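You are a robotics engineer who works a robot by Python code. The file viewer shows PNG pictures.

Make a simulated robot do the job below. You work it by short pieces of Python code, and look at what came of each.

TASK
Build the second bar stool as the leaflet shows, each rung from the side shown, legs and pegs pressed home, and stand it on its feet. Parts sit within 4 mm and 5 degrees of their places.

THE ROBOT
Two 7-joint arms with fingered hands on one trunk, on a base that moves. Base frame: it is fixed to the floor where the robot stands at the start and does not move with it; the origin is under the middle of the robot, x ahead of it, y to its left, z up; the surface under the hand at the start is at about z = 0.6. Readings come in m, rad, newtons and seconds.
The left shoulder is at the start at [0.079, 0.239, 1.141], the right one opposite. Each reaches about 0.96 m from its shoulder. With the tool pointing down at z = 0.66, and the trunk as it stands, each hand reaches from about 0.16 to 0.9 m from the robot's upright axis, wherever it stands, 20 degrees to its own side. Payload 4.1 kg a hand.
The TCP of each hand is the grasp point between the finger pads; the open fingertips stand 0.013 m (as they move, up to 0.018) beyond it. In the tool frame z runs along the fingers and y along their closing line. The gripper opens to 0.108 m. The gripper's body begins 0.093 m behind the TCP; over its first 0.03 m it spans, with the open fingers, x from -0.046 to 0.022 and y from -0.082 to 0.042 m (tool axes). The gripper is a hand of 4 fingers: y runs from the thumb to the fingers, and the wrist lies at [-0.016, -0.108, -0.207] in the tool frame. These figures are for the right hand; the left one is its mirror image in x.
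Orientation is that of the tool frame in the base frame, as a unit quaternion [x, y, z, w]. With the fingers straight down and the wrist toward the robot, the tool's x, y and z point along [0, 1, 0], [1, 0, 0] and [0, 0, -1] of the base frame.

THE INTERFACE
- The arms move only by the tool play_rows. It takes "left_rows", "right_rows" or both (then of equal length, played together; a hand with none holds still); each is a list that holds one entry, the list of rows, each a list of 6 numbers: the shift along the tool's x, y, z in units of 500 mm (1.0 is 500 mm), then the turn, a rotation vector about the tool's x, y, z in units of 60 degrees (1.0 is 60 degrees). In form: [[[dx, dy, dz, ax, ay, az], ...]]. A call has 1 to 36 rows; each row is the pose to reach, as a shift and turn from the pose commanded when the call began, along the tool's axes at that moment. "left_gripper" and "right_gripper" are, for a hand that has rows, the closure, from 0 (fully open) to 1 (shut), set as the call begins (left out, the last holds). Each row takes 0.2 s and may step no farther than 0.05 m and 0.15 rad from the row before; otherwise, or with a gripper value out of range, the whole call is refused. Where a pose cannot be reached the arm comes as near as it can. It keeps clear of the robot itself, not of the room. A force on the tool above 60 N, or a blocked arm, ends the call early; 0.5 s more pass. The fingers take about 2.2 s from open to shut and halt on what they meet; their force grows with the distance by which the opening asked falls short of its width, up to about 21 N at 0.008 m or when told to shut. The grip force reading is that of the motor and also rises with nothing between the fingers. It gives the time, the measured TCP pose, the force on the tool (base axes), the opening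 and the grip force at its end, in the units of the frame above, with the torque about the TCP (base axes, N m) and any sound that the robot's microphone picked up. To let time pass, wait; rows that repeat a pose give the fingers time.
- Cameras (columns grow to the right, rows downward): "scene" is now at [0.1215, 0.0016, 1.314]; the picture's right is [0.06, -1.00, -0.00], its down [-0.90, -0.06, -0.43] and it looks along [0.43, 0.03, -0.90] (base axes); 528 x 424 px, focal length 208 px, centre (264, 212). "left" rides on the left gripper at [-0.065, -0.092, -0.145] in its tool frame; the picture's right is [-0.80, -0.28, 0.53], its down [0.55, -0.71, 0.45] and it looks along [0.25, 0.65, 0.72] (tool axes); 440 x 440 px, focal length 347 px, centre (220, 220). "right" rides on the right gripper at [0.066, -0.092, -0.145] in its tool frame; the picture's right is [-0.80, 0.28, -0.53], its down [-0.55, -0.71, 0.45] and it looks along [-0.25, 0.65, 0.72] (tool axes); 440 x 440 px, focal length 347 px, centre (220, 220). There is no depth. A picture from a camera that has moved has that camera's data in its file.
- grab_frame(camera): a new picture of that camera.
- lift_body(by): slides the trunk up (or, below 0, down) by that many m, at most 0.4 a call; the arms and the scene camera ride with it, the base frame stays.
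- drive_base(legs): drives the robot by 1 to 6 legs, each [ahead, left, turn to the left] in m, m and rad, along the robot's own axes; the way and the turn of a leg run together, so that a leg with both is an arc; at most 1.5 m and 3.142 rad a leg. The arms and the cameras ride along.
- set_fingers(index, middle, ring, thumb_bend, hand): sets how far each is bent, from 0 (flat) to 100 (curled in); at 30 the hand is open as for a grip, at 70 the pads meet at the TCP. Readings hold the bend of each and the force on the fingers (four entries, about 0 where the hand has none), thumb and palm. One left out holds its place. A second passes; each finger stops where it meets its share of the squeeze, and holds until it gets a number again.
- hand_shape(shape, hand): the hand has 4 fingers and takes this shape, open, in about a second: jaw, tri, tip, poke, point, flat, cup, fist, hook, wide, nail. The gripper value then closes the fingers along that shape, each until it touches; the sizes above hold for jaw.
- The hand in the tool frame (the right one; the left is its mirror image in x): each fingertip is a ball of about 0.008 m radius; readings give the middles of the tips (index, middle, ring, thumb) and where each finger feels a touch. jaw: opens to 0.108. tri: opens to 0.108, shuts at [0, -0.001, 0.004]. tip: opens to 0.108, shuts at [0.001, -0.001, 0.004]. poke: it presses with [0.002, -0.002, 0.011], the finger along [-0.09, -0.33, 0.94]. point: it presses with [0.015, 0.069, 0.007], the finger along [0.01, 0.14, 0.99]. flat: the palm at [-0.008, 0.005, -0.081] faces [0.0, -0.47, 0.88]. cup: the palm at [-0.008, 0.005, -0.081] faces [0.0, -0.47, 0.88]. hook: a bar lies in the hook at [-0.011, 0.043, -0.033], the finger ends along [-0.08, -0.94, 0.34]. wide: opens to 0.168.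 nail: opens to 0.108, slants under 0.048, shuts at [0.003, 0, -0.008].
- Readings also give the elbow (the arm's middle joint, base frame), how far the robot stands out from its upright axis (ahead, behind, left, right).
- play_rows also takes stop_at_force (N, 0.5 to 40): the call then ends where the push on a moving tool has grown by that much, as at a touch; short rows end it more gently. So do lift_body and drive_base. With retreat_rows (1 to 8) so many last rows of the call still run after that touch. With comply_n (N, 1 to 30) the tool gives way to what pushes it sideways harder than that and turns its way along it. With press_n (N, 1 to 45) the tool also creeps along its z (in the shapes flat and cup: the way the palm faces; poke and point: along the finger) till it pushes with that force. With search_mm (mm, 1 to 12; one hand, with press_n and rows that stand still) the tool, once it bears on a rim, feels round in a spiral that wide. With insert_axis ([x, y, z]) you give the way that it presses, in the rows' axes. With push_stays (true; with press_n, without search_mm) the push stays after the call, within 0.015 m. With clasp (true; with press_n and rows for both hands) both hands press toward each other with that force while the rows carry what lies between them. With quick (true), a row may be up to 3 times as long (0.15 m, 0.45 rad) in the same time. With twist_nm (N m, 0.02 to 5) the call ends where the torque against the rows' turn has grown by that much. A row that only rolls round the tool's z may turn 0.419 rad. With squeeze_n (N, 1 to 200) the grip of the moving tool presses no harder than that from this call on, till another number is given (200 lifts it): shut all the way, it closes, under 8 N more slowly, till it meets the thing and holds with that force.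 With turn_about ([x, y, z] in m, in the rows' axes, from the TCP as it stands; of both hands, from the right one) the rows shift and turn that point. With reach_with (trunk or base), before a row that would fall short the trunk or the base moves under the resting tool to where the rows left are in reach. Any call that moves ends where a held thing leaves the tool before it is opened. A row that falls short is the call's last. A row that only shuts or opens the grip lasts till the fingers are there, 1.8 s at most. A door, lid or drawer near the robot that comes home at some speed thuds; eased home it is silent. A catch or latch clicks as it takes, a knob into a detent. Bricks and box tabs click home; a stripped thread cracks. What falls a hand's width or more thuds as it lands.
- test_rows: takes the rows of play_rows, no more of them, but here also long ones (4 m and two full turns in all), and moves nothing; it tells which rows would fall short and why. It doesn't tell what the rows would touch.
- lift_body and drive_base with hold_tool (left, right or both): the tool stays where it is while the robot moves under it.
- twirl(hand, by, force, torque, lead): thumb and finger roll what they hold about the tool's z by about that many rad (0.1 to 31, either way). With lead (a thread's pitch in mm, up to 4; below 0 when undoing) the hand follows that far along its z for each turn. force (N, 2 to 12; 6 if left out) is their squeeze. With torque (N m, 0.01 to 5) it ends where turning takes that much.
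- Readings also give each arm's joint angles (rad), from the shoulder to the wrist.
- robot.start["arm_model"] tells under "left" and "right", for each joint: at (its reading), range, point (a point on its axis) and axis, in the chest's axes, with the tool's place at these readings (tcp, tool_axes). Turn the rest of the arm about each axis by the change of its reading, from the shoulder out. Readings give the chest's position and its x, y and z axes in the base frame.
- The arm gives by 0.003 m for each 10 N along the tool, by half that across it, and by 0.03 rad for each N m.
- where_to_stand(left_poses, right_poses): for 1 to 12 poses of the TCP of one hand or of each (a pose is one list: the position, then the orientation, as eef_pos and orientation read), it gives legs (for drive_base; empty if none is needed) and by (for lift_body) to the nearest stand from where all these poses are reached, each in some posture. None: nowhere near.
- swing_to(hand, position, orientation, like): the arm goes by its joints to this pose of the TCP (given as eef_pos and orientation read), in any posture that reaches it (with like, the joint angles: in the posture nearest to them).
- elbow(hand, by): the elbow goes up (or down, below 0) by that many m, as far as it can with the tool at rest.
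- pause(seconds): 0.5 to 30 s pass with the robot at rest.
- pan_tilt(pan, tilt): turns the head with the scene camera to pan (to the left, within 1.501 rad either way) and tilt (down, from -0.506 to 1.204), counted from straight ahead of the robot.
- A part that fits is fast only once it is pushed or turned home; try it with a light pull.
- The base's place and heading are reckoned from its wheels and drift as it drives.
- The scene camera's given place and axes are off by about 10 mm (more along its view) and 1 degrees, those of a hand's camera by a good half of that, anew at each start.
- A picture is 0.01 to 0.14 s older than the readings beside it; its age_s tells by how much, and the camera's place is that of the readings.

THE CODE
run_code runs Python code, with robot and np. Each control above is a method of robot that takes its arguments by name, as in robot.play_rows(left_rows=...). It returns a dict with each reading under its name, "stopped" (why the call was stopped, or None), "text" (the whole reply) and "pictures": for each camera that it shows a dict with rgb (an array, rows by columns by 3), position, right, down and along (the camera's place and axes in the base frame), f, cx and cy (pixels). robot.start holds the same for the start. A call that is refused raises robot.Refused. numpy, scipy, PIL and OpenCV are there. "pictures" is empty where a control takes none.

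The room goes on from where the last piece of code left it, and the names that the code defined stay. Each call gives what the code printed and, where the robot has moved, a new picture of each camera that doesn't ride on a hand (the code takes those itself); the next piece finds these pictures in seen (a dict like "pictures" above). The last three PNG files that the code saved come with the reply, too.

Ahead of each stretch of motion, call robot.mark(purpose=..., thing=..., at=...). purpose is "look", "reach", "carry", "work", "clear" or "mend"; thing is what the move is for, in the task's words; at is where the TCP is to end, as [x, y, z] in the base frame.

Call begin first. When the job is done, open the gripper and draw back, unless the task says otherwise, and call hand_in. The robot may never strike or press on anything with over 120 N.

Request:
begin()

```text
The code runs in /workdir/runs/start0.
time: 0.0
left_eef_pos: [0.5375, 0.0895, 0.865]
left_orientation: [0.707, 0.708, -0.001, 0.0]
left_ft_force: [0.0, 0.1, -0.4]
left_moment: [-0.03, -0.03, -0.05]
left_finger_gap: 0.1075
left_gripper_force: 0.0
left_shape: jaw
left_bend: [30.0, 30.0, 30.0, 30.0]
left_finger forces: [0.0, 0.0, 0.0, 0.0, 0.0, 0.0]
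left_fingertips: [[-0.0088, 0.0614, 0.0041], [0.0095, 0.0623, 0.0041], [0.028, 0.0622, -0.0006], [0.0067, -0.0608, 0.002]]
left_joint angles: [0.408, -0.105, -0.422, 2.178, -0.267, -1.993, 0.391]
left_elbow: [0.2453, 0.1735, 0.7972]
right_eef_pos: [0.4926, -0.4887, 0.932]
right_orientation: [0.707, 0.707, 0.0, 0.0]
right_ft_force: [-0.7, 0.0, -0.3]
right_moment: [0.01, -0.02, -0.03]
right_finger_gap: 0.1078
right_gripper_force: 0.0
right_shape: jaw
right_bend: [30.0, 30.0, 30.0, 30.0]
right_finger forces: [0.1, 0.0, 0.0, 0.0, 0.0, 0.1]
right_fingertips: [[0.0088, 0.0612, 0.0031], [-0.0101, 0.0618, 0.0048], [-0.0288, 0.062, 0.0002], [-0.0073, -0.0618, 0.0019]]
right_joint angles: [-0.099, 1.244, 0.243, 2.297, 1.047, -1.351, 0.597]
right_elbow: [0.0778, -0.6042, 1.0241]
trunk travel left (down, up): [-0.646, 0.294]
robot x, y, heading: [0.0009, 0.001, 0.002]
stands out: [0.619, 0.289, 0.307, 0.688]
chest position: [0.004, -0.0019, 1.1388]
chest axes: [[1.0, 0.0, -0.0026], [0.0, 1.0, 0.002], [0.0026, -0.002, 1.0]]
head pan, tilt: [0.063, 1.121]
at 0 s; pictures: scene
```

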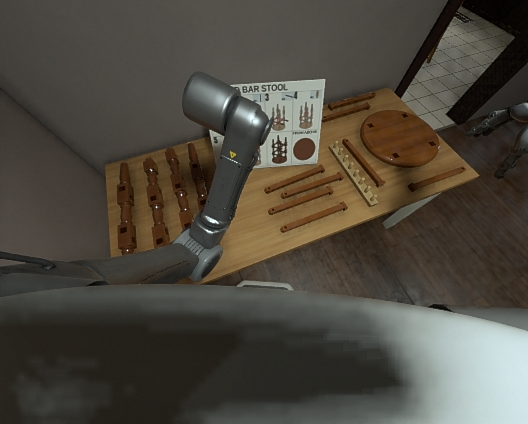

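```python
import numpy as np, cv2, json
from PIL import Image
print(robot.start.keys())
for k,v in robot.start.items():
    if k not in ('pictures','text'): print(k, v)
print([m for m in dir(robot) if not m.startswith('_')])
def save(img,name,scale=2,crop=None):
    a=img
    if crop is not None:
        x0,y0,x1,y1=crop; a=a[y0:y1,x0:x1]
    a=cv2.resize(a,None,fx=scale,fy=scale,interpolation=cv2.INTER_CUBIC)
    Image.fromarray(a).save(name)
p=robot.start['pictures']['scene']
print({k:v for k,v in p.items() if k!='rgb'})
save(p['rgb'],'s0.png',3,(80,50,528,300))
l=robot.grab_frame(camera='left'); r=robot.grab_frame(camera='right')
print(l.keys()); print(l['text'])
save(l['pictures']['left']['rgb'],'l0.png',2); save(r['pictures']['right']['rgb'],'r0.png',2)
```

```text
dict_keys(['stopped', 'text', 'time', 'left_eef_pos', 'left_orientation', 'left_ft_force', 'left_moment', 'left_finger_gap', 'left_gripper_force', 'left_shape', 'left_bend', 'left_finger forces', 'left_fingertips', 'left_joint angles', 'left_elbow', 'right_eef_pos', 'right_orientation', 'right_ft_force', 'right_moment', 'right_finger_gap', 'right_gripper_force', 'right_shape', 'right_bend', 'right_finger forces', 'right_fingertips', 'right_joint angles', 'right_elbow', 'trunk travel left (down, up)', 'robot x, y, heading', 'stands out', 'chest position', 'chest axes', 'head pan, tilt', 'pictures', 'arm_model'])
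stopped None
time 0.0
left_eef_pos [0.5375, 0.0895, 0.865]
left_orientation [0.707, 0.708, -0.001, 0.0]
left_ft_force [0.0, 0.1, -0.4]
left_moment [-0.03, -0.03, -0.05]
left_finger_gap 0.1075
left_gripper_force 0.0
left_shape jaw
left_bend [30.0, 30.0, 30.0, 30.0]
left_finger forces [0.0, 0.0, 0.0, 0.0, 0.0, 0.0]
left_fingertips [[-0.0088, 0.0614, 0.0041], [0.0095, 0.0623, 0.0041], [0.028, 0.0622, -0.0006], [0.0067, -0.0608, 0.002]]
left_joint angles [0.408, -0.105, -0.422, 2.178, -0.267, -1.993, 0.391]
left_elbow [0.2453, 0.1735, 0.7972]
right_eef_pos [0.4926, -0.4887, 0.932]
right_orientation [0.707, 0.707, 0.0, 0.0]
right_ft_force [-0.7, 0.0, -0.3]
right_moment [0.01, -0.02, -0.03]
right_finger_gap 0.1078
right_gripper_force 0.0
right_shape jaw
right_bend [30.0, 30.0, 30.0, 30.0]
right_finger forces [0.1, 0.0, 0.0, 0.0, 0.0, 0.1]
right_fingertips [[0.0088, 0.0612, 0.0031], [-0.0101, 0.0618, 0.0048], [-0.0288, 0.062, 0.0002], [-0.0073, -0.0618, 0.0019]]
right_joint angles [-0.099, 1.244, 0.243, 2.297, 1.047, -1.351, 0.597]
right_elbow [0.0778, -0.6042, 1.0241]
trunk travel left (down, up) [-0.646, 0.294]
robot x, y, heading [0.0009, 0.001, 0.002]
stands out [0.619, 0.289, 0.307, 0.688]
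chest position [0.004, -0.0019, 1.1388]
chest axes [[1.0, 0.0, -0.0026], [0.0, 1.0, 0.002], [0.0026, -0.002, 1.0]]
head pan, tilt [0.063, 1.121]
arm_model {'left': {'at': [0.40823, -0.10437, -0.42185, 2.17869, -0.26773, -1.99229, 0.3906], 'range': [[-1.15192, 2.96706], [-0.40143, 2.56563], [-2.56563, 2.56563], [0.03491, 2.51327], [-2.86234, 2.86234], [-2.00713, 2.00713], [-3.00197, 3.00197]], 'point': [[0.067, 0.168, 0.0001], [0.0757, 0.2411, 0.0017], [0.1178, 0.2263, -0.1041], [0.2407, 0.1758, -0.339], [0.3089, 0.1269, -0.2676], [0.4239, 0.1098, -0.0648], [0.4572, 0.1097, -0.1086]], 'axis': [[0.0008, -0.9559, -0.2936], [0.9168, -0.1165, 0.3819], [-0.3673, 0.1284, 0.9212], [-0.518, -0.8508, -0.088], [-0.4243, 0.3449, -0.8373], [-0.3031, -0.9254, -0.2275], [-0.605, 0.0024, 0.7962]], 'slides': [False, False, False, False, False, False, False], 'tcp': [0.533, 0.093, -0.2713], 'tool_axes': [[0.0, 1.0, -0.003], [1.0, 0.0, 0.004], [0.004, -0.003, -1.0]]}, 'right': {'at': [-0.09966, 1.24459, 0.2426, 2.29685, 1.0479, -1.35019, 0.5969], 'range': [[-1.15192, 2.96706], [-0.40143, 2.56563], [-2.56563, 2.56563], [0.03491, 2.51327], [-2.86234, 2.86234], [-2.00713, 2.00713], [-3.00197, 3.00197]], 'point': [[0.067, -0.1633, 0.0008], [0.0649, -0.2369, 0.0011], [0.0583, -0.3457, -0.0352], [0.0739, -0.6028, -0.1155], [0.175, -0.5693, -0.0871], [0.3781, -0.4997, 0.0053], [0.4114, -0.4998, -0.0385]], 'axis': [[-0.0008, -0.9547, 0.2975], [-0.9953, 0.0296, 0.0924], [-0.0575, -0.9471, -0.3158], [-0.1632, -0.3032, 0.9389], [0.7747, 0.5499, 0.3122], [0.4478, -0.8257, 0.3431], [0.6051, -0.0026, -0.7961]], 'slides': [False, False, False, False, False, False, False], 'tcp': [0.4872, -0.4842, -0.2012], 'tool_axes': [[-0.0005, 1.0, -0.0036], [1.0, 0.0005, 0.0041], [0.0041, -0.0036, -1.0]]}}
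['Refused', 'start']
{'position': array([0.1215, 0.0016, 1.314 ]), 'right': array([ 0.0631, -0.998 , -0.0022]), 'down': array([-0.9   , -0.0559, -0.4323]), 'along': array([ 0.4313,  0.0293, -0.9017]), 'f': 207.5, 'cx': 264.0, 'cy': 212.0, 'age_s': 0.021}
dict_keys(['stopped', 'text', 'taken', 'pictures'])
taken
at 0 s; pictures: s0.png, l0.png, r0.png
```

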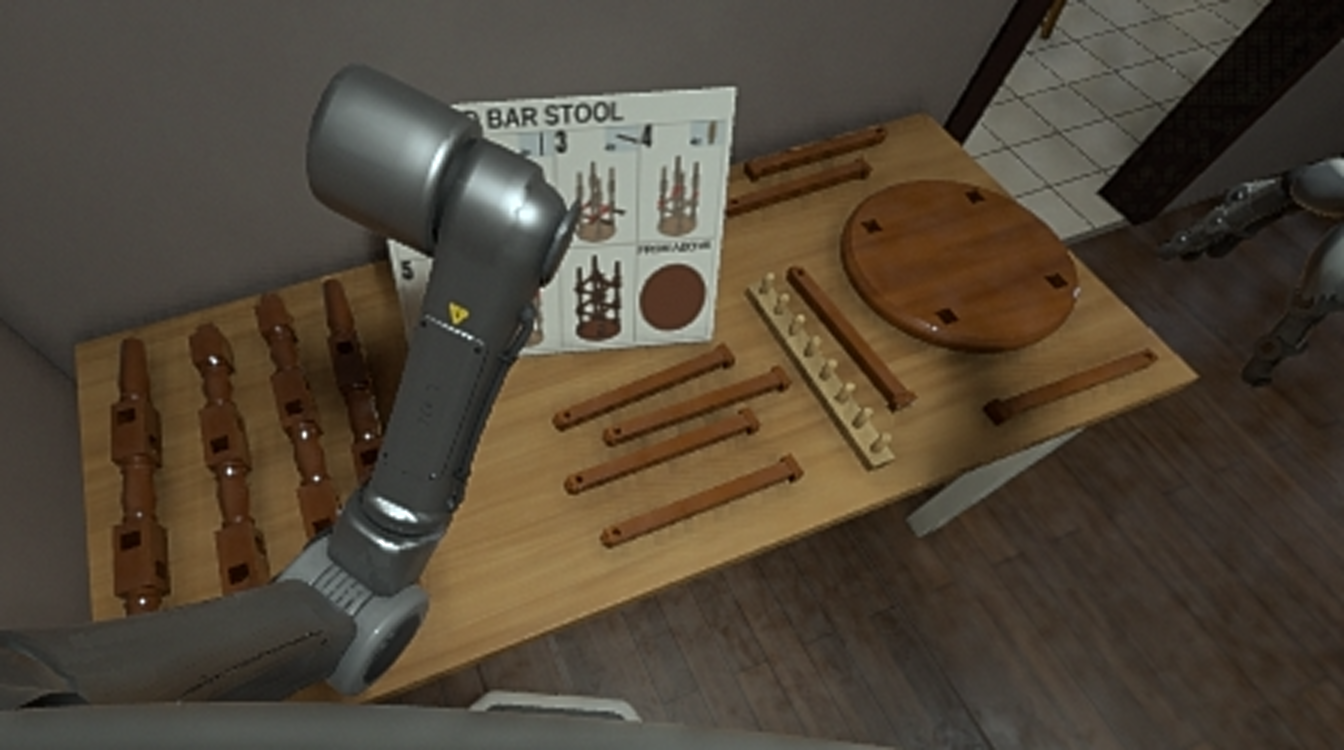

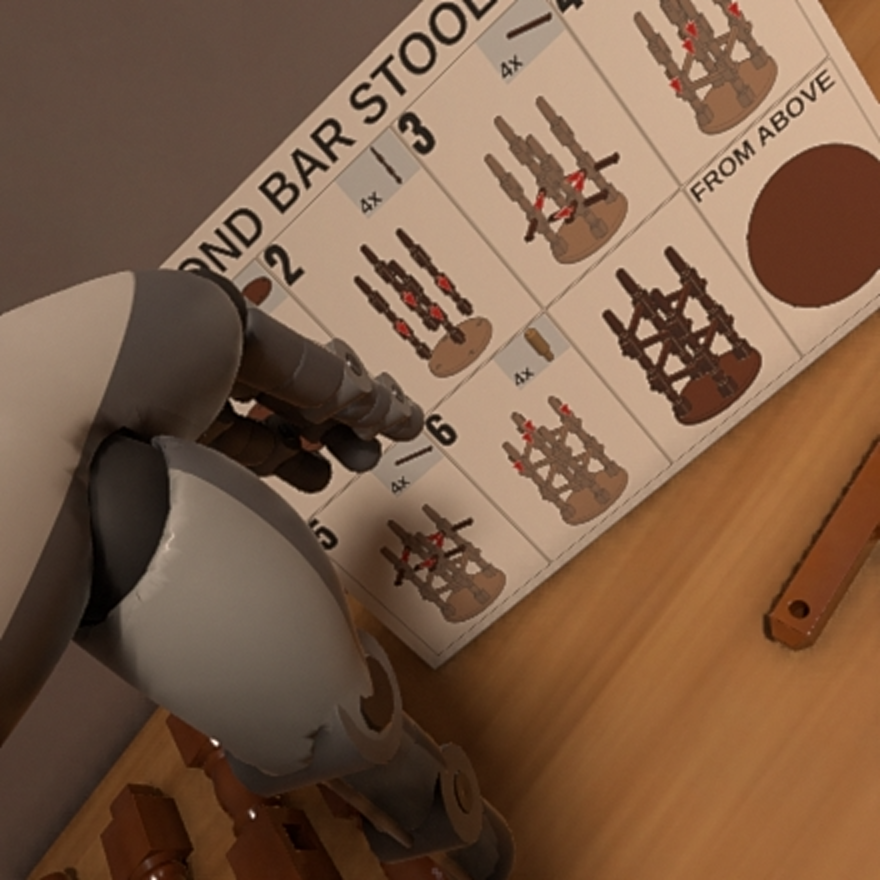

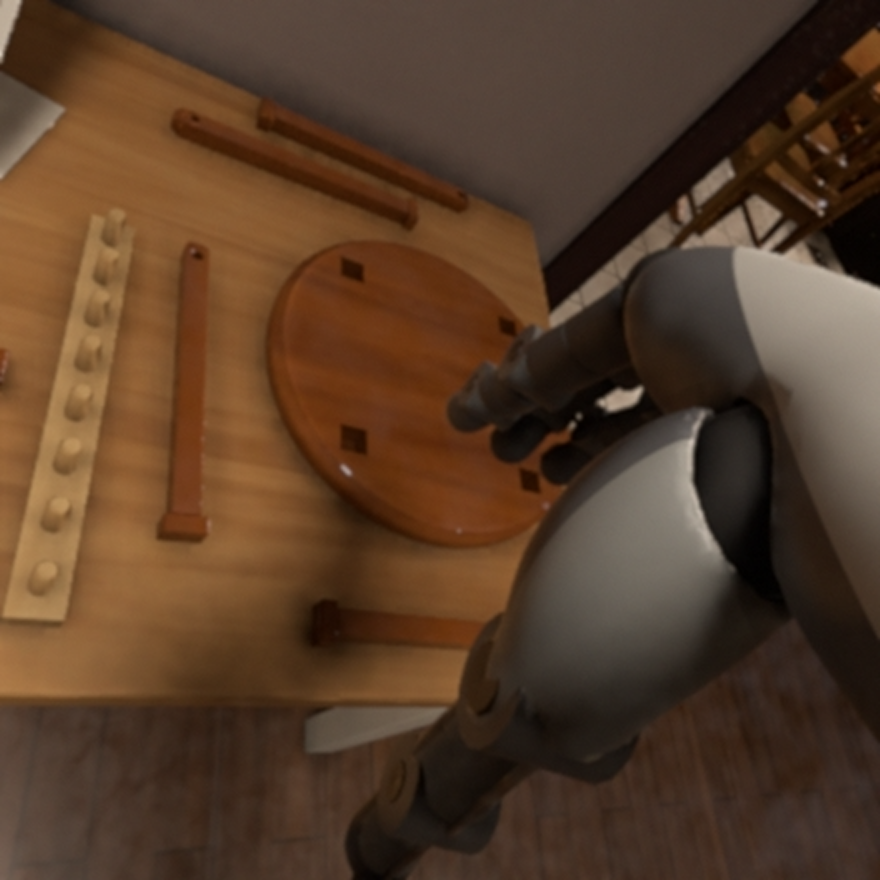

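```python
def grab(cam,n=1):
    ps=[robot.grab_frame(camera=cam)['pictures'][cam] for _ in range(n)]
    p=dict(ps[-1]); p['rgbf']=np.mean([q['rgb'].astype(np.float32) for q in ps],0); p['rgb']=np.clip(p['rgbf']+0.5,0,255).astype(np.uint8)
    return p
L0=grab('left',8); R0=grab('right',8); S0=grab('scene',8)
for P in (L0,R0,S0): print({k:v for k,v in P.items() if not k.startswith('rgb')})
def ray(P,u,v):
    d=P['along']+P['right']*(u-P['cx'])/P['f']+P['down']*(v-P['cy'])/P['f']
    return d/np.linalg.norm(d)
def onz(P,u,v,z):
    d=ray(P,u,v); t=(z-P['position'][2])/d[2]; return P['position']+t*d
def proj(P,X):
    X=np.atleast_2d(X)-P['position']; z=X@P['along']
    return np.stack([P['cx']+P['f']*(X@P['right'])/z,P['cy']+P['f']*(X@P['down'])/z],-1)
# rectify the leaflet: grid corners (in 2x picture)
src=np.float32([[393,118],[550,563],[801,356],[684,186]])/2
src=np.float32([[422,415],[548,563],[802,357],[684,186]])/2
dst=np.float32([[400,620],[400,1140],[1200,1140],[1200,620]])
H=cv2.getPerspectiveTransform(src,dst)
w=cv2.warpPerspective(L0['rgbf'],H,(1700,1250),flags=cv2.INTER_LANCZOS4)
w=np.clip(w*1.3,0,255).astype(np.uint8)
Image.fromarray(w).save('leaf.png')
```

```text
{'position': array([0.4456, 0.0244, 1.0081]), 'right': array([-0.283, -0.798, -0.532]), 'down': array([-0.7059,  0.5488, -0.4478]), 'along': array([ 0.6494,  0.2487, -0.7186]), 'f': 347.0, 'cx': 220.0, 'cy': 220.0, 'age_s': 0.015}
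{'position': array([ 0.4001, -0.4223,  1.0764]), 'right': array([ 0.2834, -0.7979,  0.5321]), 'down': array([-0.7051, -0.5495, -0.4483]), 'along': array([ 0.6501, -0.2481, -0.7183]), 'f': 347.0, 'cx': 220.0, 'cy': 220.0, 'age_s': 0.034}
{'position': array([0.1215, 0.0016, 1.314 ]), 'right': array([ 0.0631, -0.998 , -0.0022]), 'down': array([-0.9   , -0.0559, -0.4323]), 'along': array([ 0.4313,  0.0293, -0.9017]), 'f': 207.5, 'cx': 264.0, 'cy': 212.0, 'age_s': 0.021}
at 0 s; pictures: leaf.png
```

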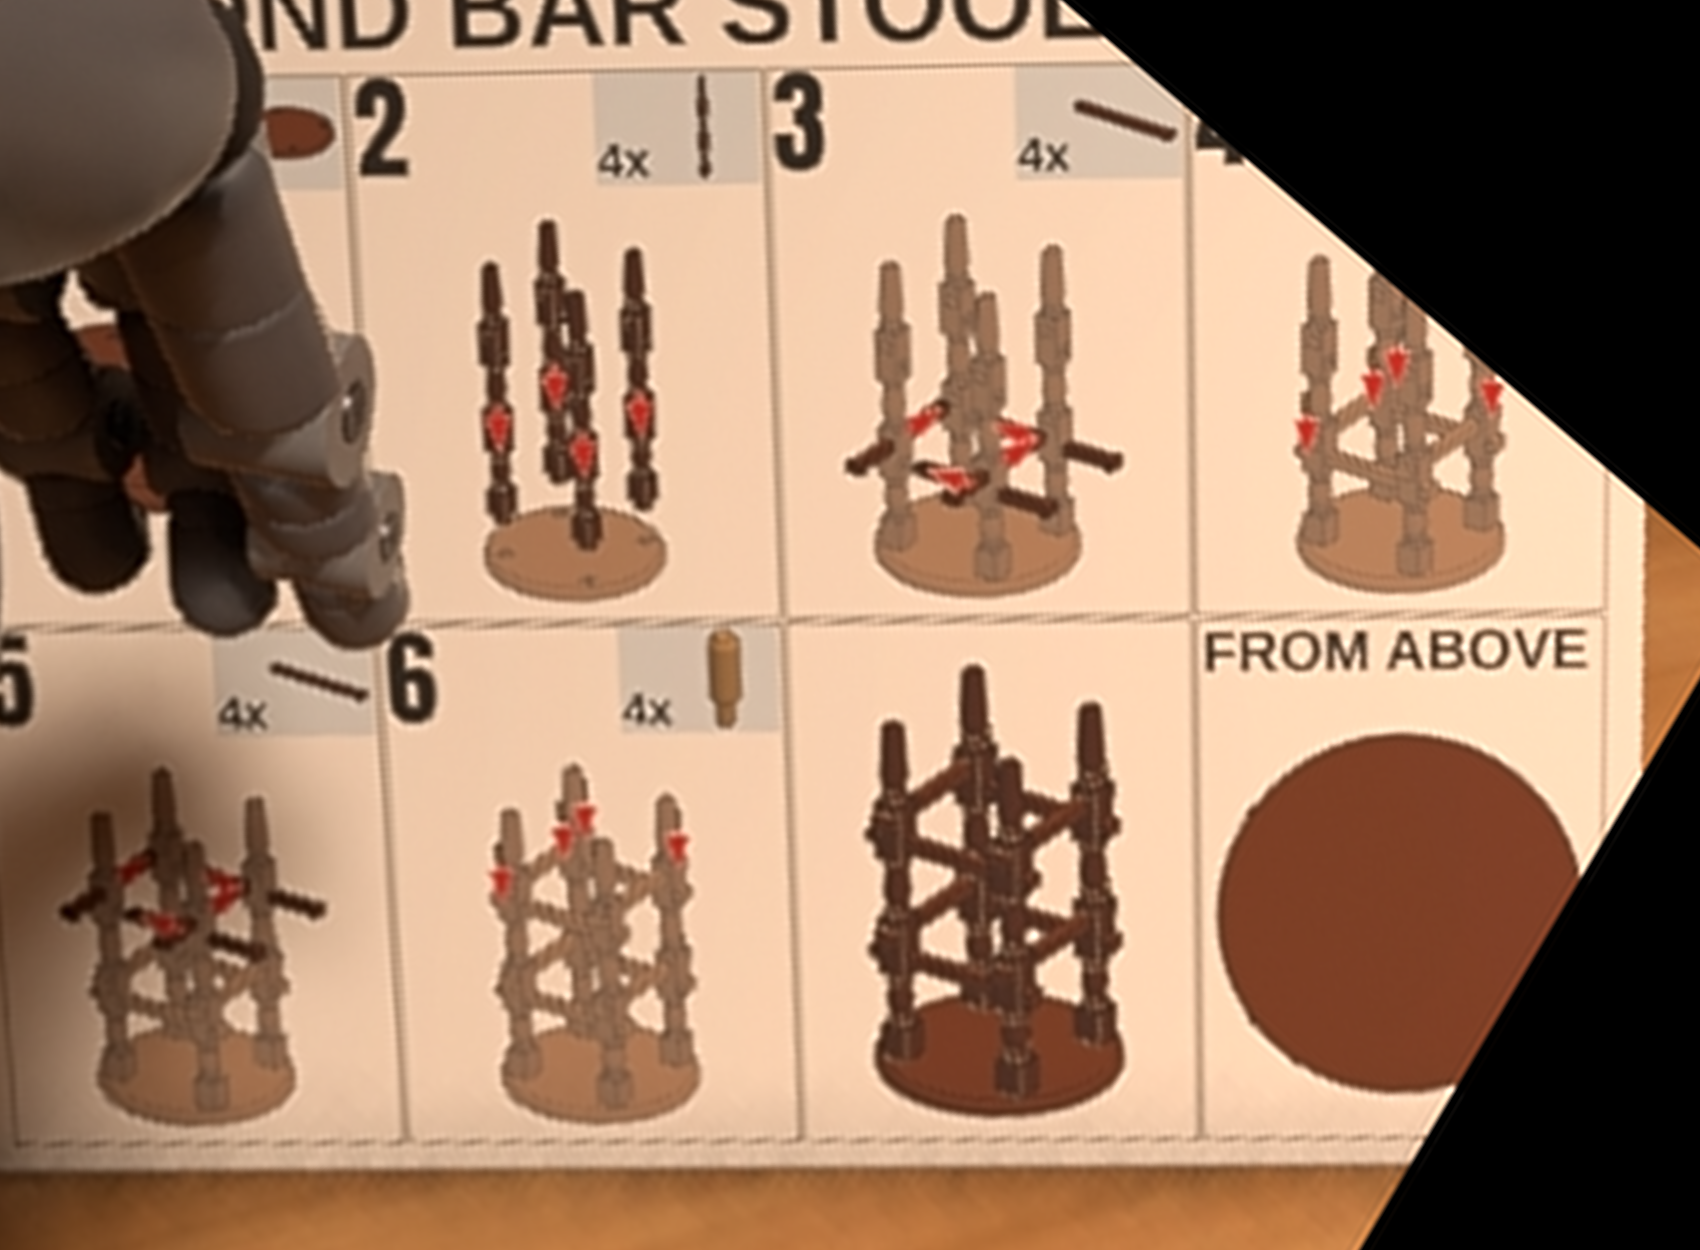

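```python
def enh(a,g=1.0):
    return np.clip(a*g,0,255).astype(np.uint8)
S=np.diag([3,3,1.]); 
def panel(x0,y0,x1,y1,s=3):
    T=np.array([[s,0,-s*x0],[0,s,-s*y0],[0,0,1.]])
    return enh(cv2.warpPerspective(L0['rgbf'],T@H,(int((x1-x0)*s),int((y1-y0)*s)),flags=cv2.INTER_LANCZOS4),1.25)
Image.fromarray(np.hstack([panel(820,190,1150,610,2.4),panel(1240,190,1570,610,2.4)])).save('a.png')
Image.fromarray(np.hstack([panel(30,730,360,1150,2.4),panel(430,730,760,1150,2.4)])).save('b.png')
Image.fromarray(np.hstack([panel(830,650,1160,1130,2.4),panel(420,150,750,630,2.4)])).save('c.png')
```

```text
at 0 s; pictures: a.png, b.png, c.png
```

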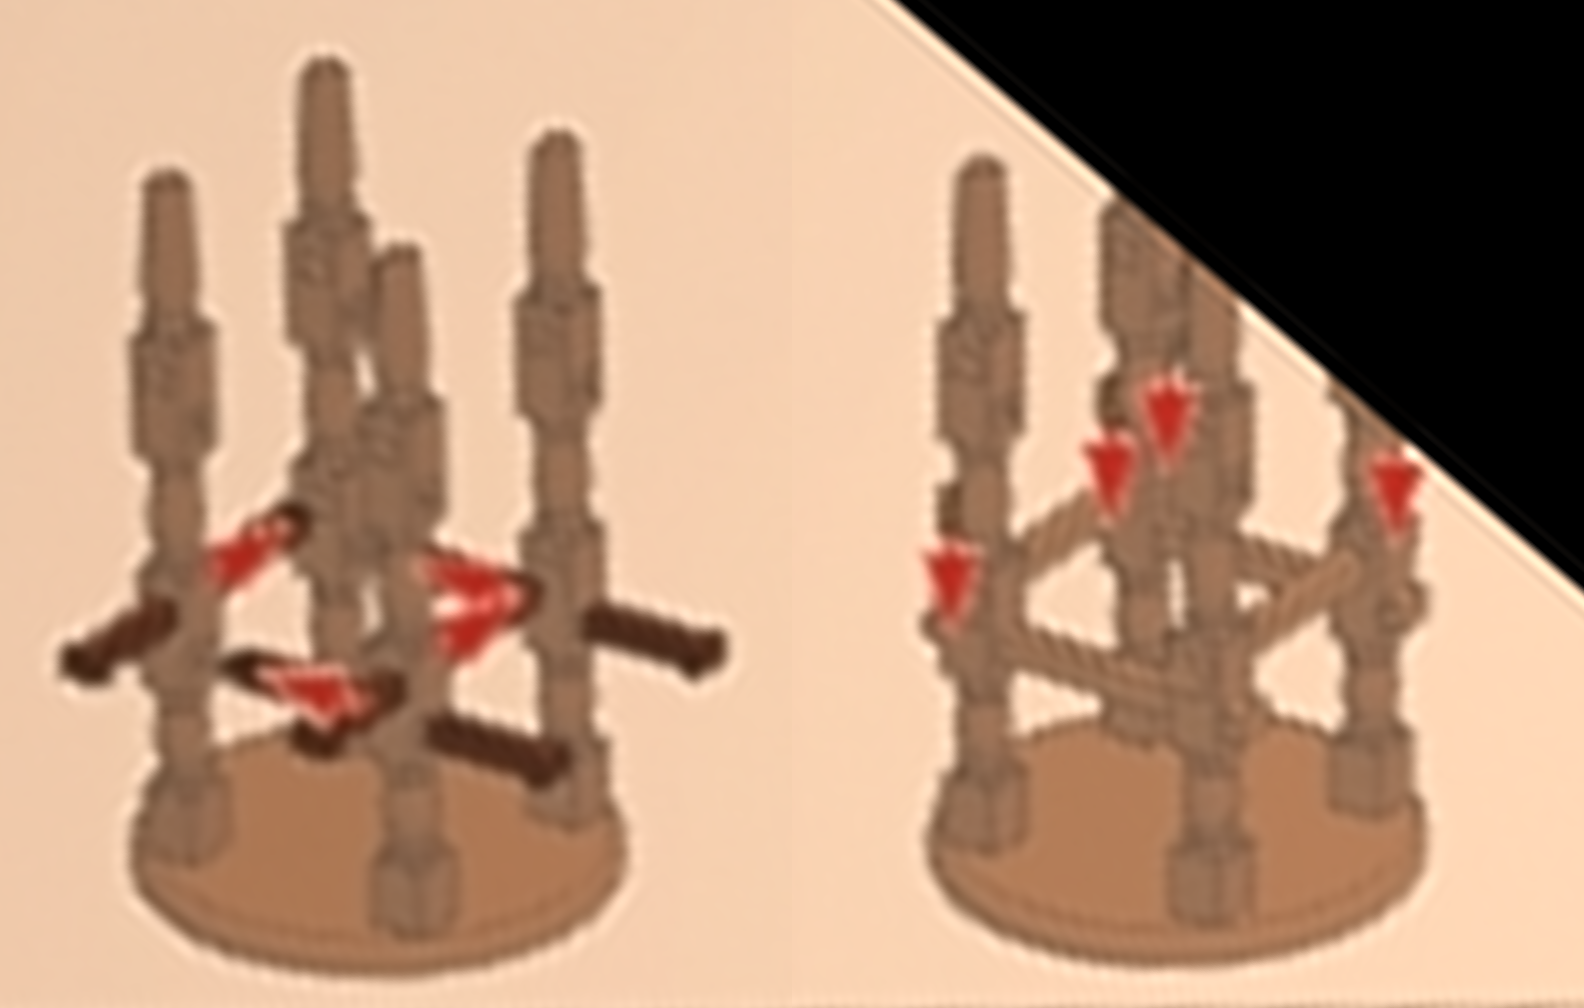

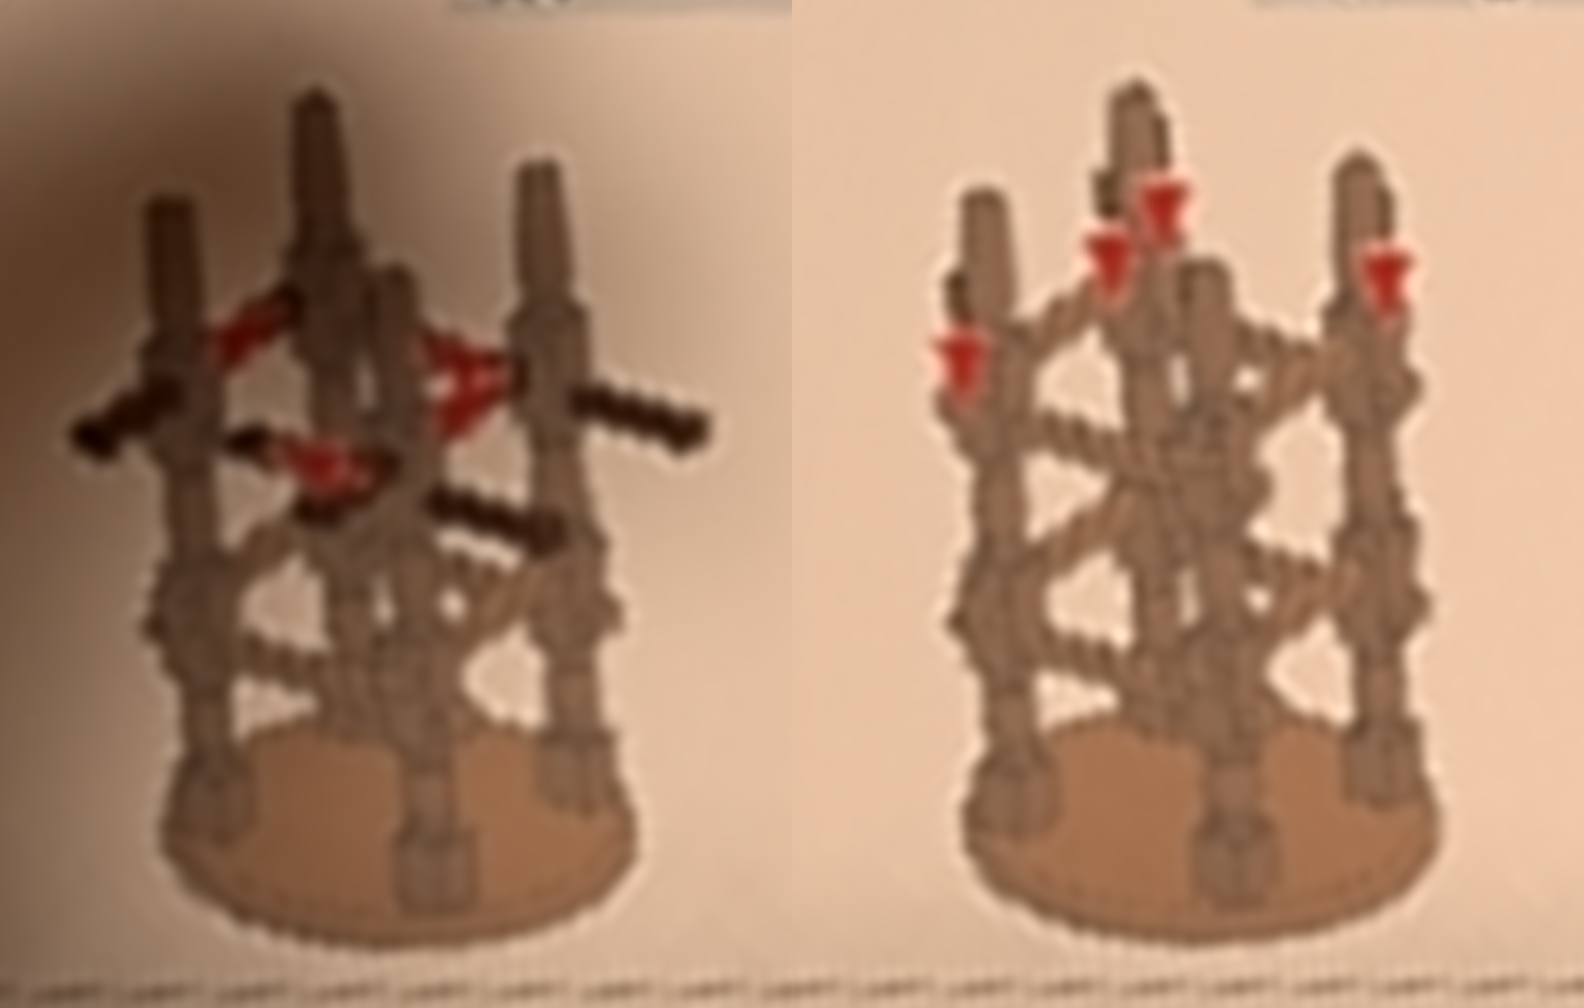

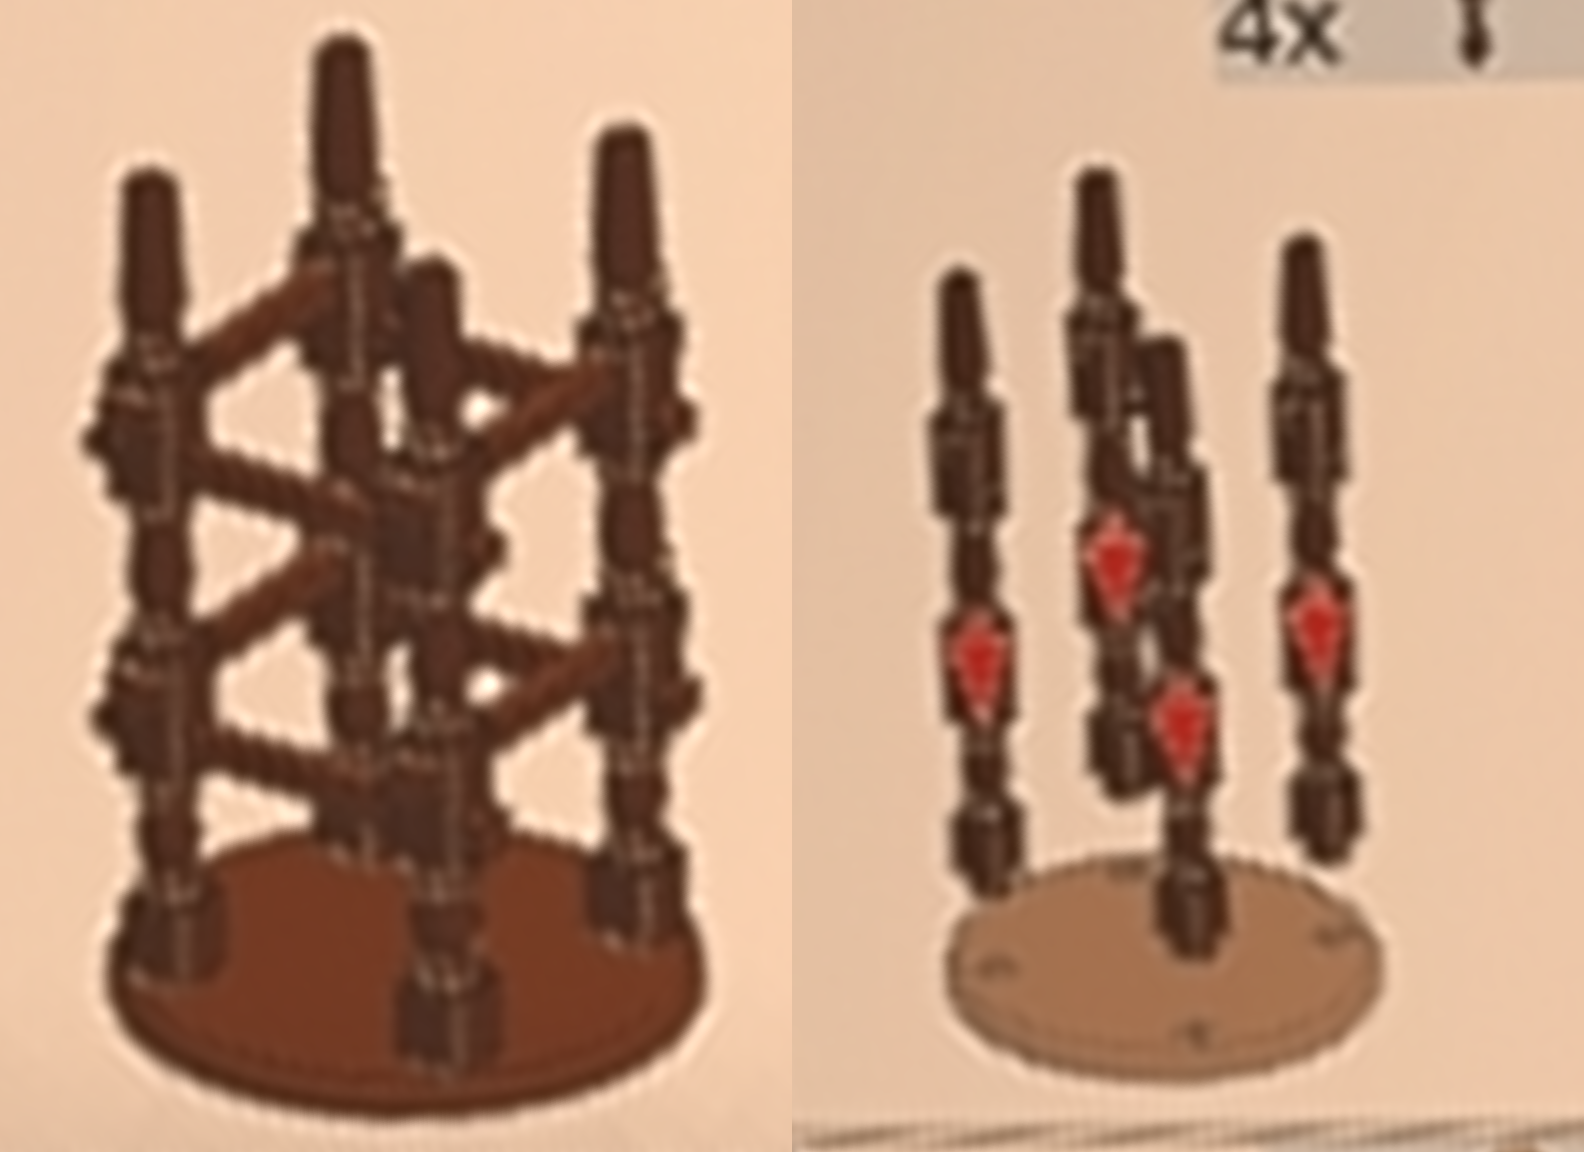

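```python
def topdown(P,z,xr,yr,res=0.001,grid=0.05,gain=1.2):
    # image: up = +x, left = +y
    xs=np.arange(xr[1],xr[0],-res); ys=np.arange(yr[1],yr[0],-res)
    X,Y=np.meshgrid(xs,ys,indexing='ij')
    pts=np.stack([X.ravel(),Y.ravel(),np.full(X.size,z)],-1)
    uv=proj(P,pts).reshape(len(xs),len(ys),2).astype(np.float32)
    src=P.get('rgbf',P['rgb']).astype(np.float32)
    im=cv2.remap(src,uv[...,0]-0.5,uv[...,1]-0.5,cv2.INTER_CUBIC)
    im=enh(im,gain)
    if grid:
        for x in np.arange(np.ceil(xr[0]/grid)*grid,xr[1],grid):
            r=int(round((xr[1]-x)/res)); im[r:r+1,::4]=(0,255,255); cv2.putText(im,'%.2f'%x,(2,r-2),0,0.4,(255,255,0),1)
        for y in np.arange(np.ceil(yr[0]/grid)*grid,yr[1],grid):
            c=int(round((yr[1]-y)/res)); im[::4,c:c+1]=(0,255,255); cv2.putText(im,'%.2f'%y,(c+2,12),0,0.4,(255,255,0),1)
    return im
Image.fromarray(topdown(S0,0.6,(0.1,1.1),(-0.9,0.75),0.001,0.1)).save('a.png')
Image.fromarray(topdown(R0,0.6,(0.35,1.1),(-0.9,-0.1),0.0007,0.1)).save('b.png')
```

```text
at 0 s; pictures: a.png, b.png
```

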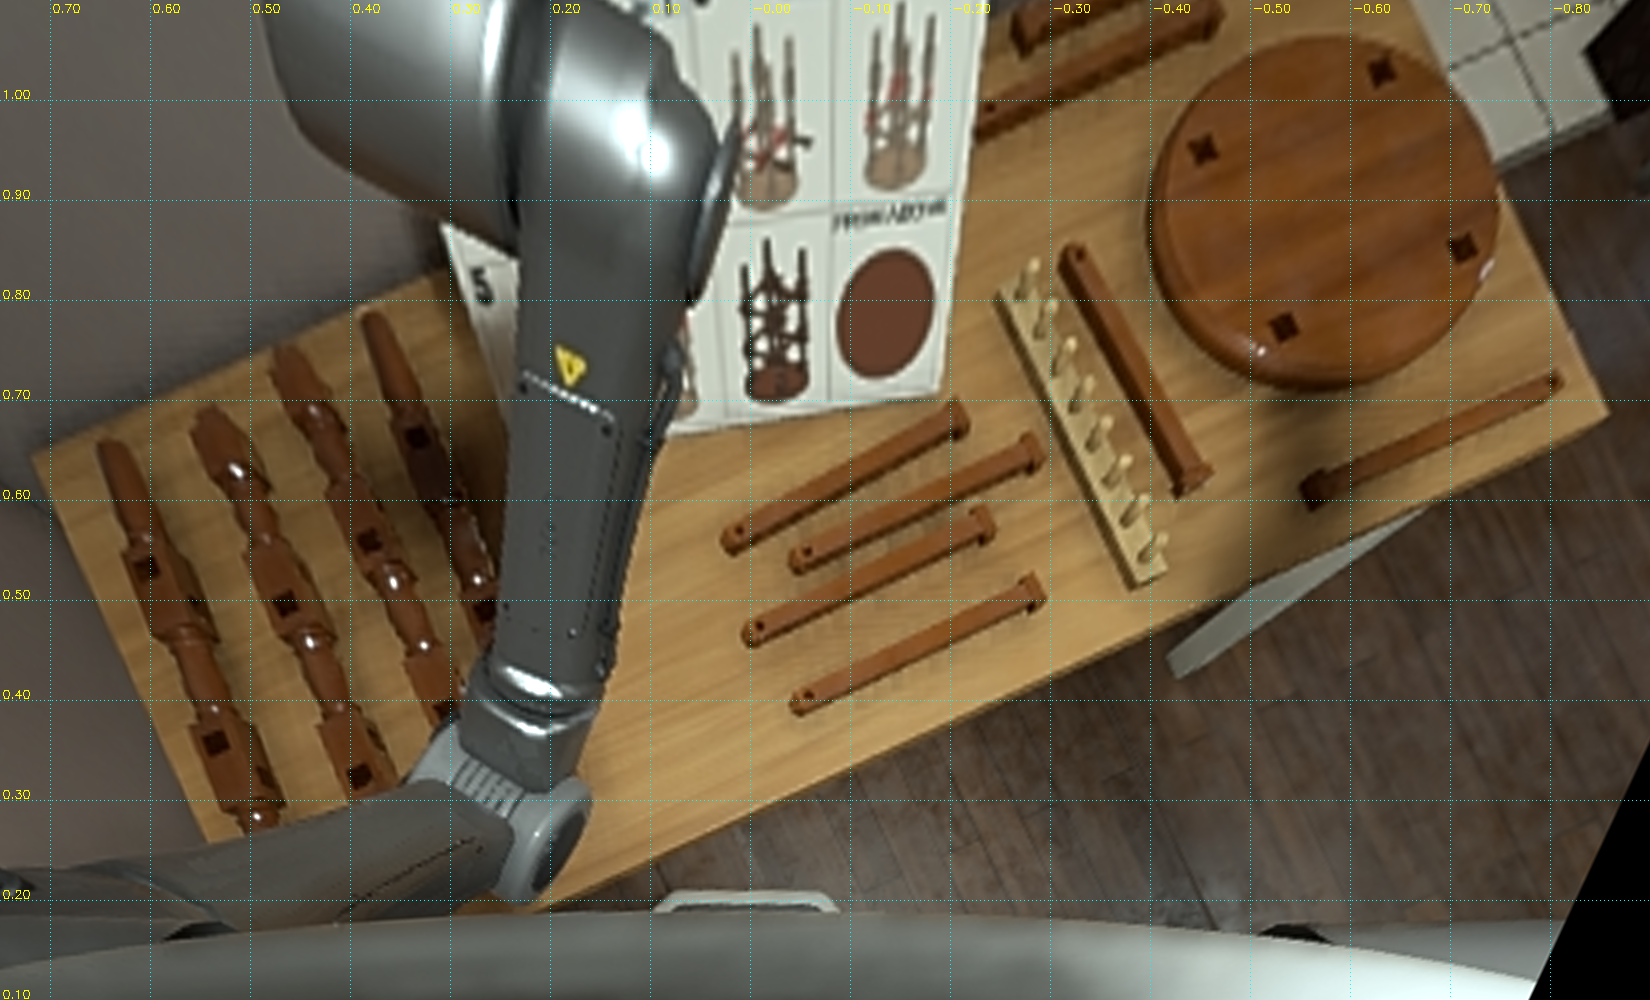

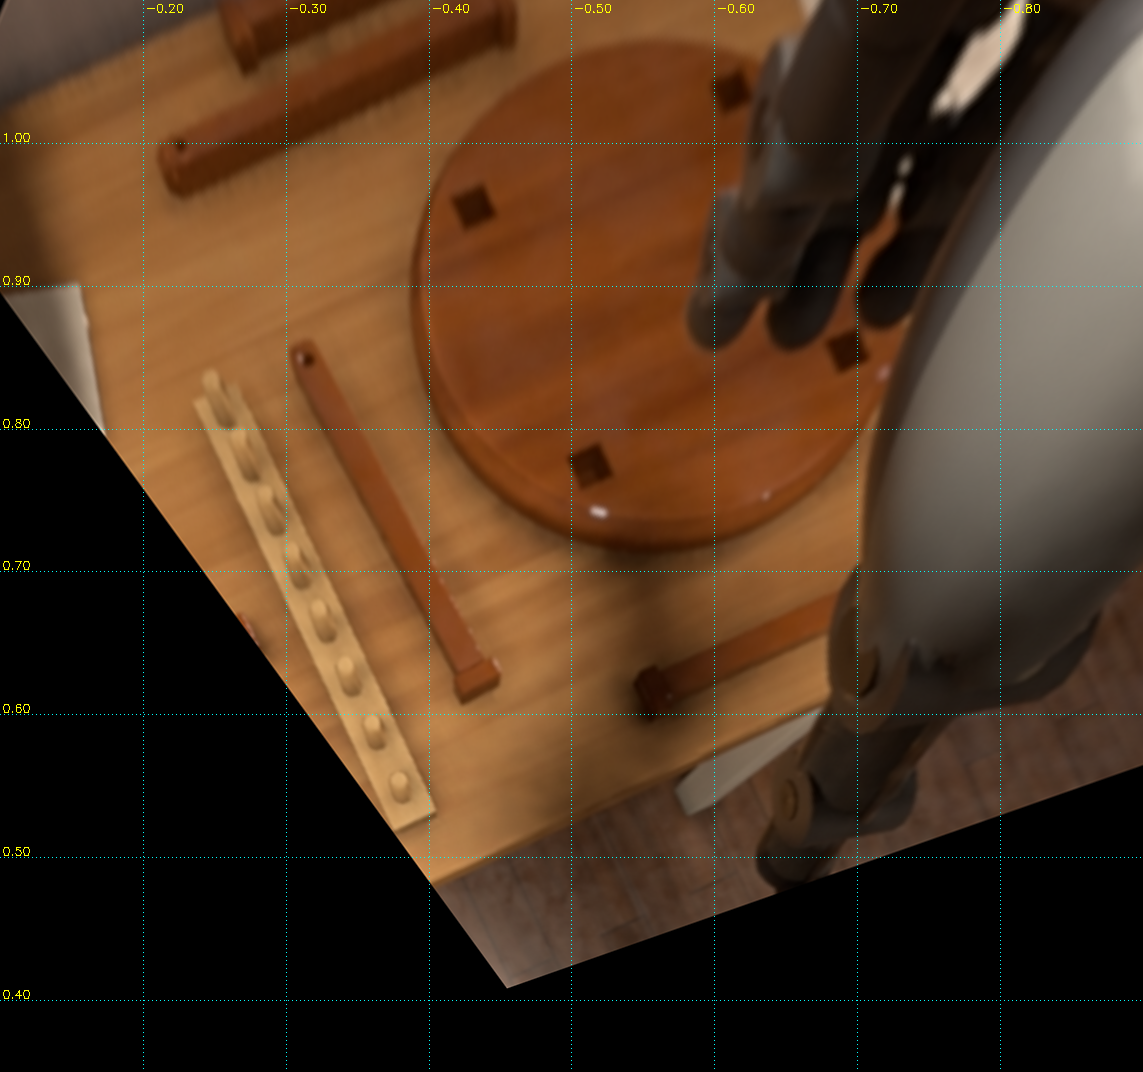

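```python
lib = r'''
import numpy as np, cv2
from scipy.spatial.transform import Rotation as Rot
from scipy.optimize import least_squares
def unit(v):
    v=np.asarray(v,float); return v/np.linalg.norm(v)
def rv(v): return Rot.from_rotvec(v).as_matrix()
def Rz(a):
    c,s=np.cos(a),np.sin(a); return np.array([[c,-s,0],[s,c,0],[0,0,1.]])
def q2R(q): return Rot.from_quat(q).as_matrix()
def R2q(R): return Rot.from_matrix(R).as_quat()
def logR(R): return Rot.from_matrix(R).as_rotvec()
def axrot(a,t):
    x,y,z=a; c,s=np.cos(t),np.sin(t); C=1-c
    return np.array([[c+x*x*C,x*y*C-z*s,x*z*C+y*s],[y*x*C+z*s,c+y*y*C,y*z*C-x*s],[z*x*C-y*s,z*y*C+x*s,c+z*z*C]])
def frame(z=None,y=None,x=None):
    if x is None:
        z=unit(z); y=np.asarray(y,float); y=unit(y-z*(y@z)); x=np.cross(y,z)
    elif y is None:
        z=unit(z); x=np.asarray(x,float); x=unit(x-z*(x@z)); y=np.cross(z,x)
    else:
        x=unit(x); y=np.asarray(y,float); y=unit(y-x*(y@x)); z=np.cross(x,y)
    return np.stack([x,y,z],1)
class Arm:
    def __init__(s,m):
        s.q0=np.array(m['at']); s.lim=np.array(m['range']); s.P=np.array(m['point']); s.A=np.array([unit(a) for a in m['axis']])
        s.tcp=np.array(m['tcp']); U,_,V=np.linalg.svd(np.array(m['tool_axes']).T); s.R=U@V
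    def fk(s,q):
        R=np.eye(3); t=np.zeros(3); pts=[]; axs=[]
        for i in range(7):
            p=R@s.P[i]+t; a=R@s.A[i]; pts.append(p); axs.append(a)
            Ri=axrot(a,q[i]-s.q0[i]); R=Ri@R; t=Ri@(t-p)+p
        return R@s.tcp+t, R@s.R, np.array(pts), np.array(axs)
    def jac(s,q):
        p,R,pts,axs=s.fk(q)
        return p,R,np.vstack([np.cross(axs,p-pts).T,axs.T]),pts
    def ik(s,p,R,q,iters=60,margin=0.03,qref=None,kn=0.0):
        q=np.array(q,float); lo=s.lim[:,0]+margin; hi=s.lim[:,1]-margin
        q=np.clip(q,lo,hi)
        for it in range(iters):
            pp,RR,J,pts=s.jac(q)
            e=np.r_[p-pp,0.3*logR(R@RR.T)]; J=J*np.r_[1,1,1,.3,.3,.3][:,None]
            if np.linalg.norm(e)<2e-5 and (kn==0 or it>25): break
            w=np.ones(7)
            for k in range(3):
                Jw=J*w
                Ji=Jw.T@np.linalg.inv(Jw@Jw.T+1e-4*np.eye(6))
                dq=w*(Ji@e)
                if qref is not None and kn>0 and it<iters-10:
                    g=kn*(qref-q)*w; dq+=g-w*(Ji@(Jw@g))
                bad=((q+dq<lo-1e-9)&(q<=lo+1e-6))|((q+dq>hi+1e-9)&(q>=hi-1e-6))
                if not (bad&(w>0)).any(): break
                w[bad]=0
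            m=np.abs(dq).max()
            if m>0.3: dq*=0.3/m
            q=np.clip(q+dq,lo,hi)
        pp,RR,pts,axs=s.fk(q)
        return q,np.linalg.norm(p-pp),np.linalg.norm(logR(R@RR.T))
'''
open('lib1.py','w').write(lib); exec(lib)
ARM={h:Arm(robot.start['arm_model'][h]) for h in ('left','right')}
for h in ARM:
    A=ARM[h]; p,R,pts,axs=A.fk(np.zeros(7)); print(h,p.round(3)); print(R.round(2)); print(pts.round(3)); print(axs.round(2))
t=robot.test_rows(left_rows=[[[0.1,0,0,0,0,0],[0.2,0,0,0,0,0.5]]]); print(t)
w=robot.where_to_stand(right_poses=[[0.87,-0.55,0.8,0.707,0.707,0,0]]); print(w)
```

```text
left [ 0.031  0.289 -0.944]
[[-0.   0.8 -0.6]
 [ 1.  -0.  -0. ]
 [-0.  -0.6 -0.8]]
[[ 0.067  0.168  0.   ]
 [ 0.067  0.242 -0.   ]
 [ 0.067  0.241 -0.115]
 [ 0.1    0.241 -0.383]
 [ 0.068  0.241 -0.488]
 [ 0.069  0.305 -0.713]
 [ 0.069  0.305 -0.768]]
[[ 0.   -0.96 -0.29]
 [ 1.    0.    0.  ]
 [-0.    0.    1.  ]
 [ 0.   -1.    0.  ]
 [-0.    0.    1.  ]
 [ 0.   -1.    0.  ]
 [-0.    0.    1.  ]]
right [ 0.031 -0.288 -0.942]
[[-0.   0.8 -0.6]
 [ 1.  -0.  -0. ]
 [-0.  -0.6 -0.8]]
[[ 0.067 -0.163  0.001]
 [ 0.067 -0.237  0.001]
 [ 0.067 -0.237 -0.114]
 [ 0.1   -0.238 -0.382]
 [ 0.068 -0.238 -0.487]
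 [ 0.069 -0.304 -0.712]
 [ 0.069 -0.304 -0.767]]
[[-0.   -0.95  0.3 ]
 [-1.   -0.   -0.  ]
 [ 0.   -0.   -1.  ]
 [ 0.   -1.    0.  ]
 [ 0.   -0.   -1.  ]
 [ 0.   -1.    0.  ]
 [ 0.   -0.   -1.  ]]
{'stopped': None, 'text': 'every row is in reach\nleft fingertips at the last pose, as now bent (base frame): [[0.585, 0.152, 0.862], [0.595, 0.168, 0.862], [0.604, 0.184, 0.866], [0.487, 0.227, 0.864]]', 'every row is in reach': '', 'left fingertips at the last pose, as now bent (base frame)': [[0.585, 0.152, 0.862], [0.595, 0.168, 0.862], [0.604, 0.184, 0.866], [0.487, 0.227, 0.864]], 'pictures': {}}
{'stopped': None, 'text': 'legs: [[0.225, -0.075, 0.0]]\nby: 0.0', 'legs': [[0.225, -0.075, 0.0]], 'by': 0.0, 'pictures': {}}
at 0 s; pictures: scene
```

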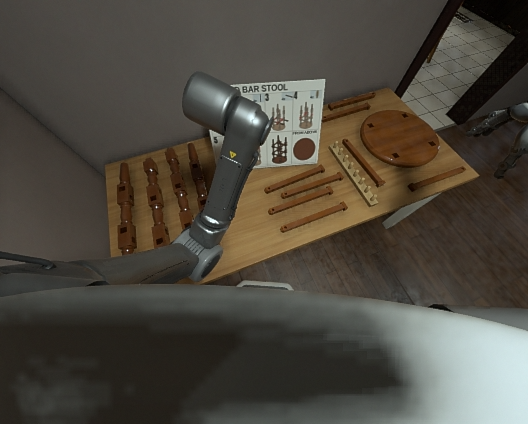

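```python
PICS={}
def keep(name,P,station):
    P=dict(P); P['station']=station; PICS[name]=P; return P
station=0
L0['cam']='left';R0['cam']='right';S0['cam']='scene'
keep('L0',L0,0);keep('R0',R0,0);keep('S0',S0,0)
def snap(name,cam,n=6):
    P=grab(cam,n); P['cam']=cam; P['state']={k:v for k,v in st.items() if k not in('pictures','text')}; return keep(name,P,station)
st=robot.start
robot.mark(purpose='look',thing='room left of the table',at=[0.5375,0.0895,0.865])
st=robot.pan_tilt(pan=1.1,tilt=0.85); print(st['text'])
S1=snap('S1','scene'); save(enh(S1['rgbf'],1.5),'a.png',2)
robot.mark(purpose='look',thing='seat and the floor beside it',at=[0.4926,-0.4887,0.932])
st=robot.pan_tilt(pan=-0.75,tilt=0.85)
S2=snap('S2','scene'); save(enh(S2['rgbf'],1.5),'b.png',2)
```

```text
time: 1.7
left_eef_pos: [0.5374, 0.0895, 0.8652]
left_orientation: [0.707, 0.708, -0.001, 0.0]
left_ft_force: [0.3, 0.5, -0.2]
left_moment: [0.01, 0.01, -0.01]
left_finger_gap: 0.1075
left_gripper_force: 0.0
left_shape: jaw
left_bend: [30.0, 30.0, 30.0, 30.0]
left_finger forces: [0.1, 0.0, 0.0, 0.1, 0.1, 0.1]
left_fingertips: [[-0.0088, 0.0614, 0.0041], [0.0095, 0.0623, 0.0041], [0.028, 0.0622, -0.0006], [0.0067, -0.0608, 0.002]]
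left_joint angles: [0.41, -0.105, -0.422, 2.178, -0.267, -1.995, 0.391]
left_elbow: [0.2427, 0.1738, 0.8013]
right_eef_pos: [0.4925, -0.4887, 0.9317]
right_orientation: [0.707, 0.707, 0.0, -0.001]
right_ft_force: [-0.1, -0.9, 0.1]
right_moment: [-0.03, 0.0, 0.0]
right_finger_gap: 0.1078
right_gripper_force: 0.1
right_shape: jaw
right_bend: [30.0, 30.0, 30.0, 30.0]
right_finger forces: [0.1, 0.0, 0.0, 0.1, 0.1, 0.0]
right_fingertips: [[0.0088, 0.0612, 0.0031], [-0.0101, 0.0618, 0.0048], [-0.0288, 0.062, 0.0002], [-0.0073, -0.0618, 0.0019]]
right_joint angles: [-0.099, 1.244, 0.243, 2.295, 1.049, -1.351, 0.597]
right_elbow: [0.0778, -0.6042, 1.0241]
trunk travel left (down, up): [-0.646, 0.294]
robot x, y, heading: [0.0009, 0.001, 0.002]
stands out: [0.619, 0.289, 0.307, 0.688]
chest position: [0.004, -0.0019, 1.1388]
chest axes: [[1.0, 0.0, -0.0026], [0.0, 1.0, 0.002], [0.0026, -0.002, 1.0]]
head pan, tilt: [1.1, 0.85]
at 4 s; pictures: scene, a.png, b.png
```

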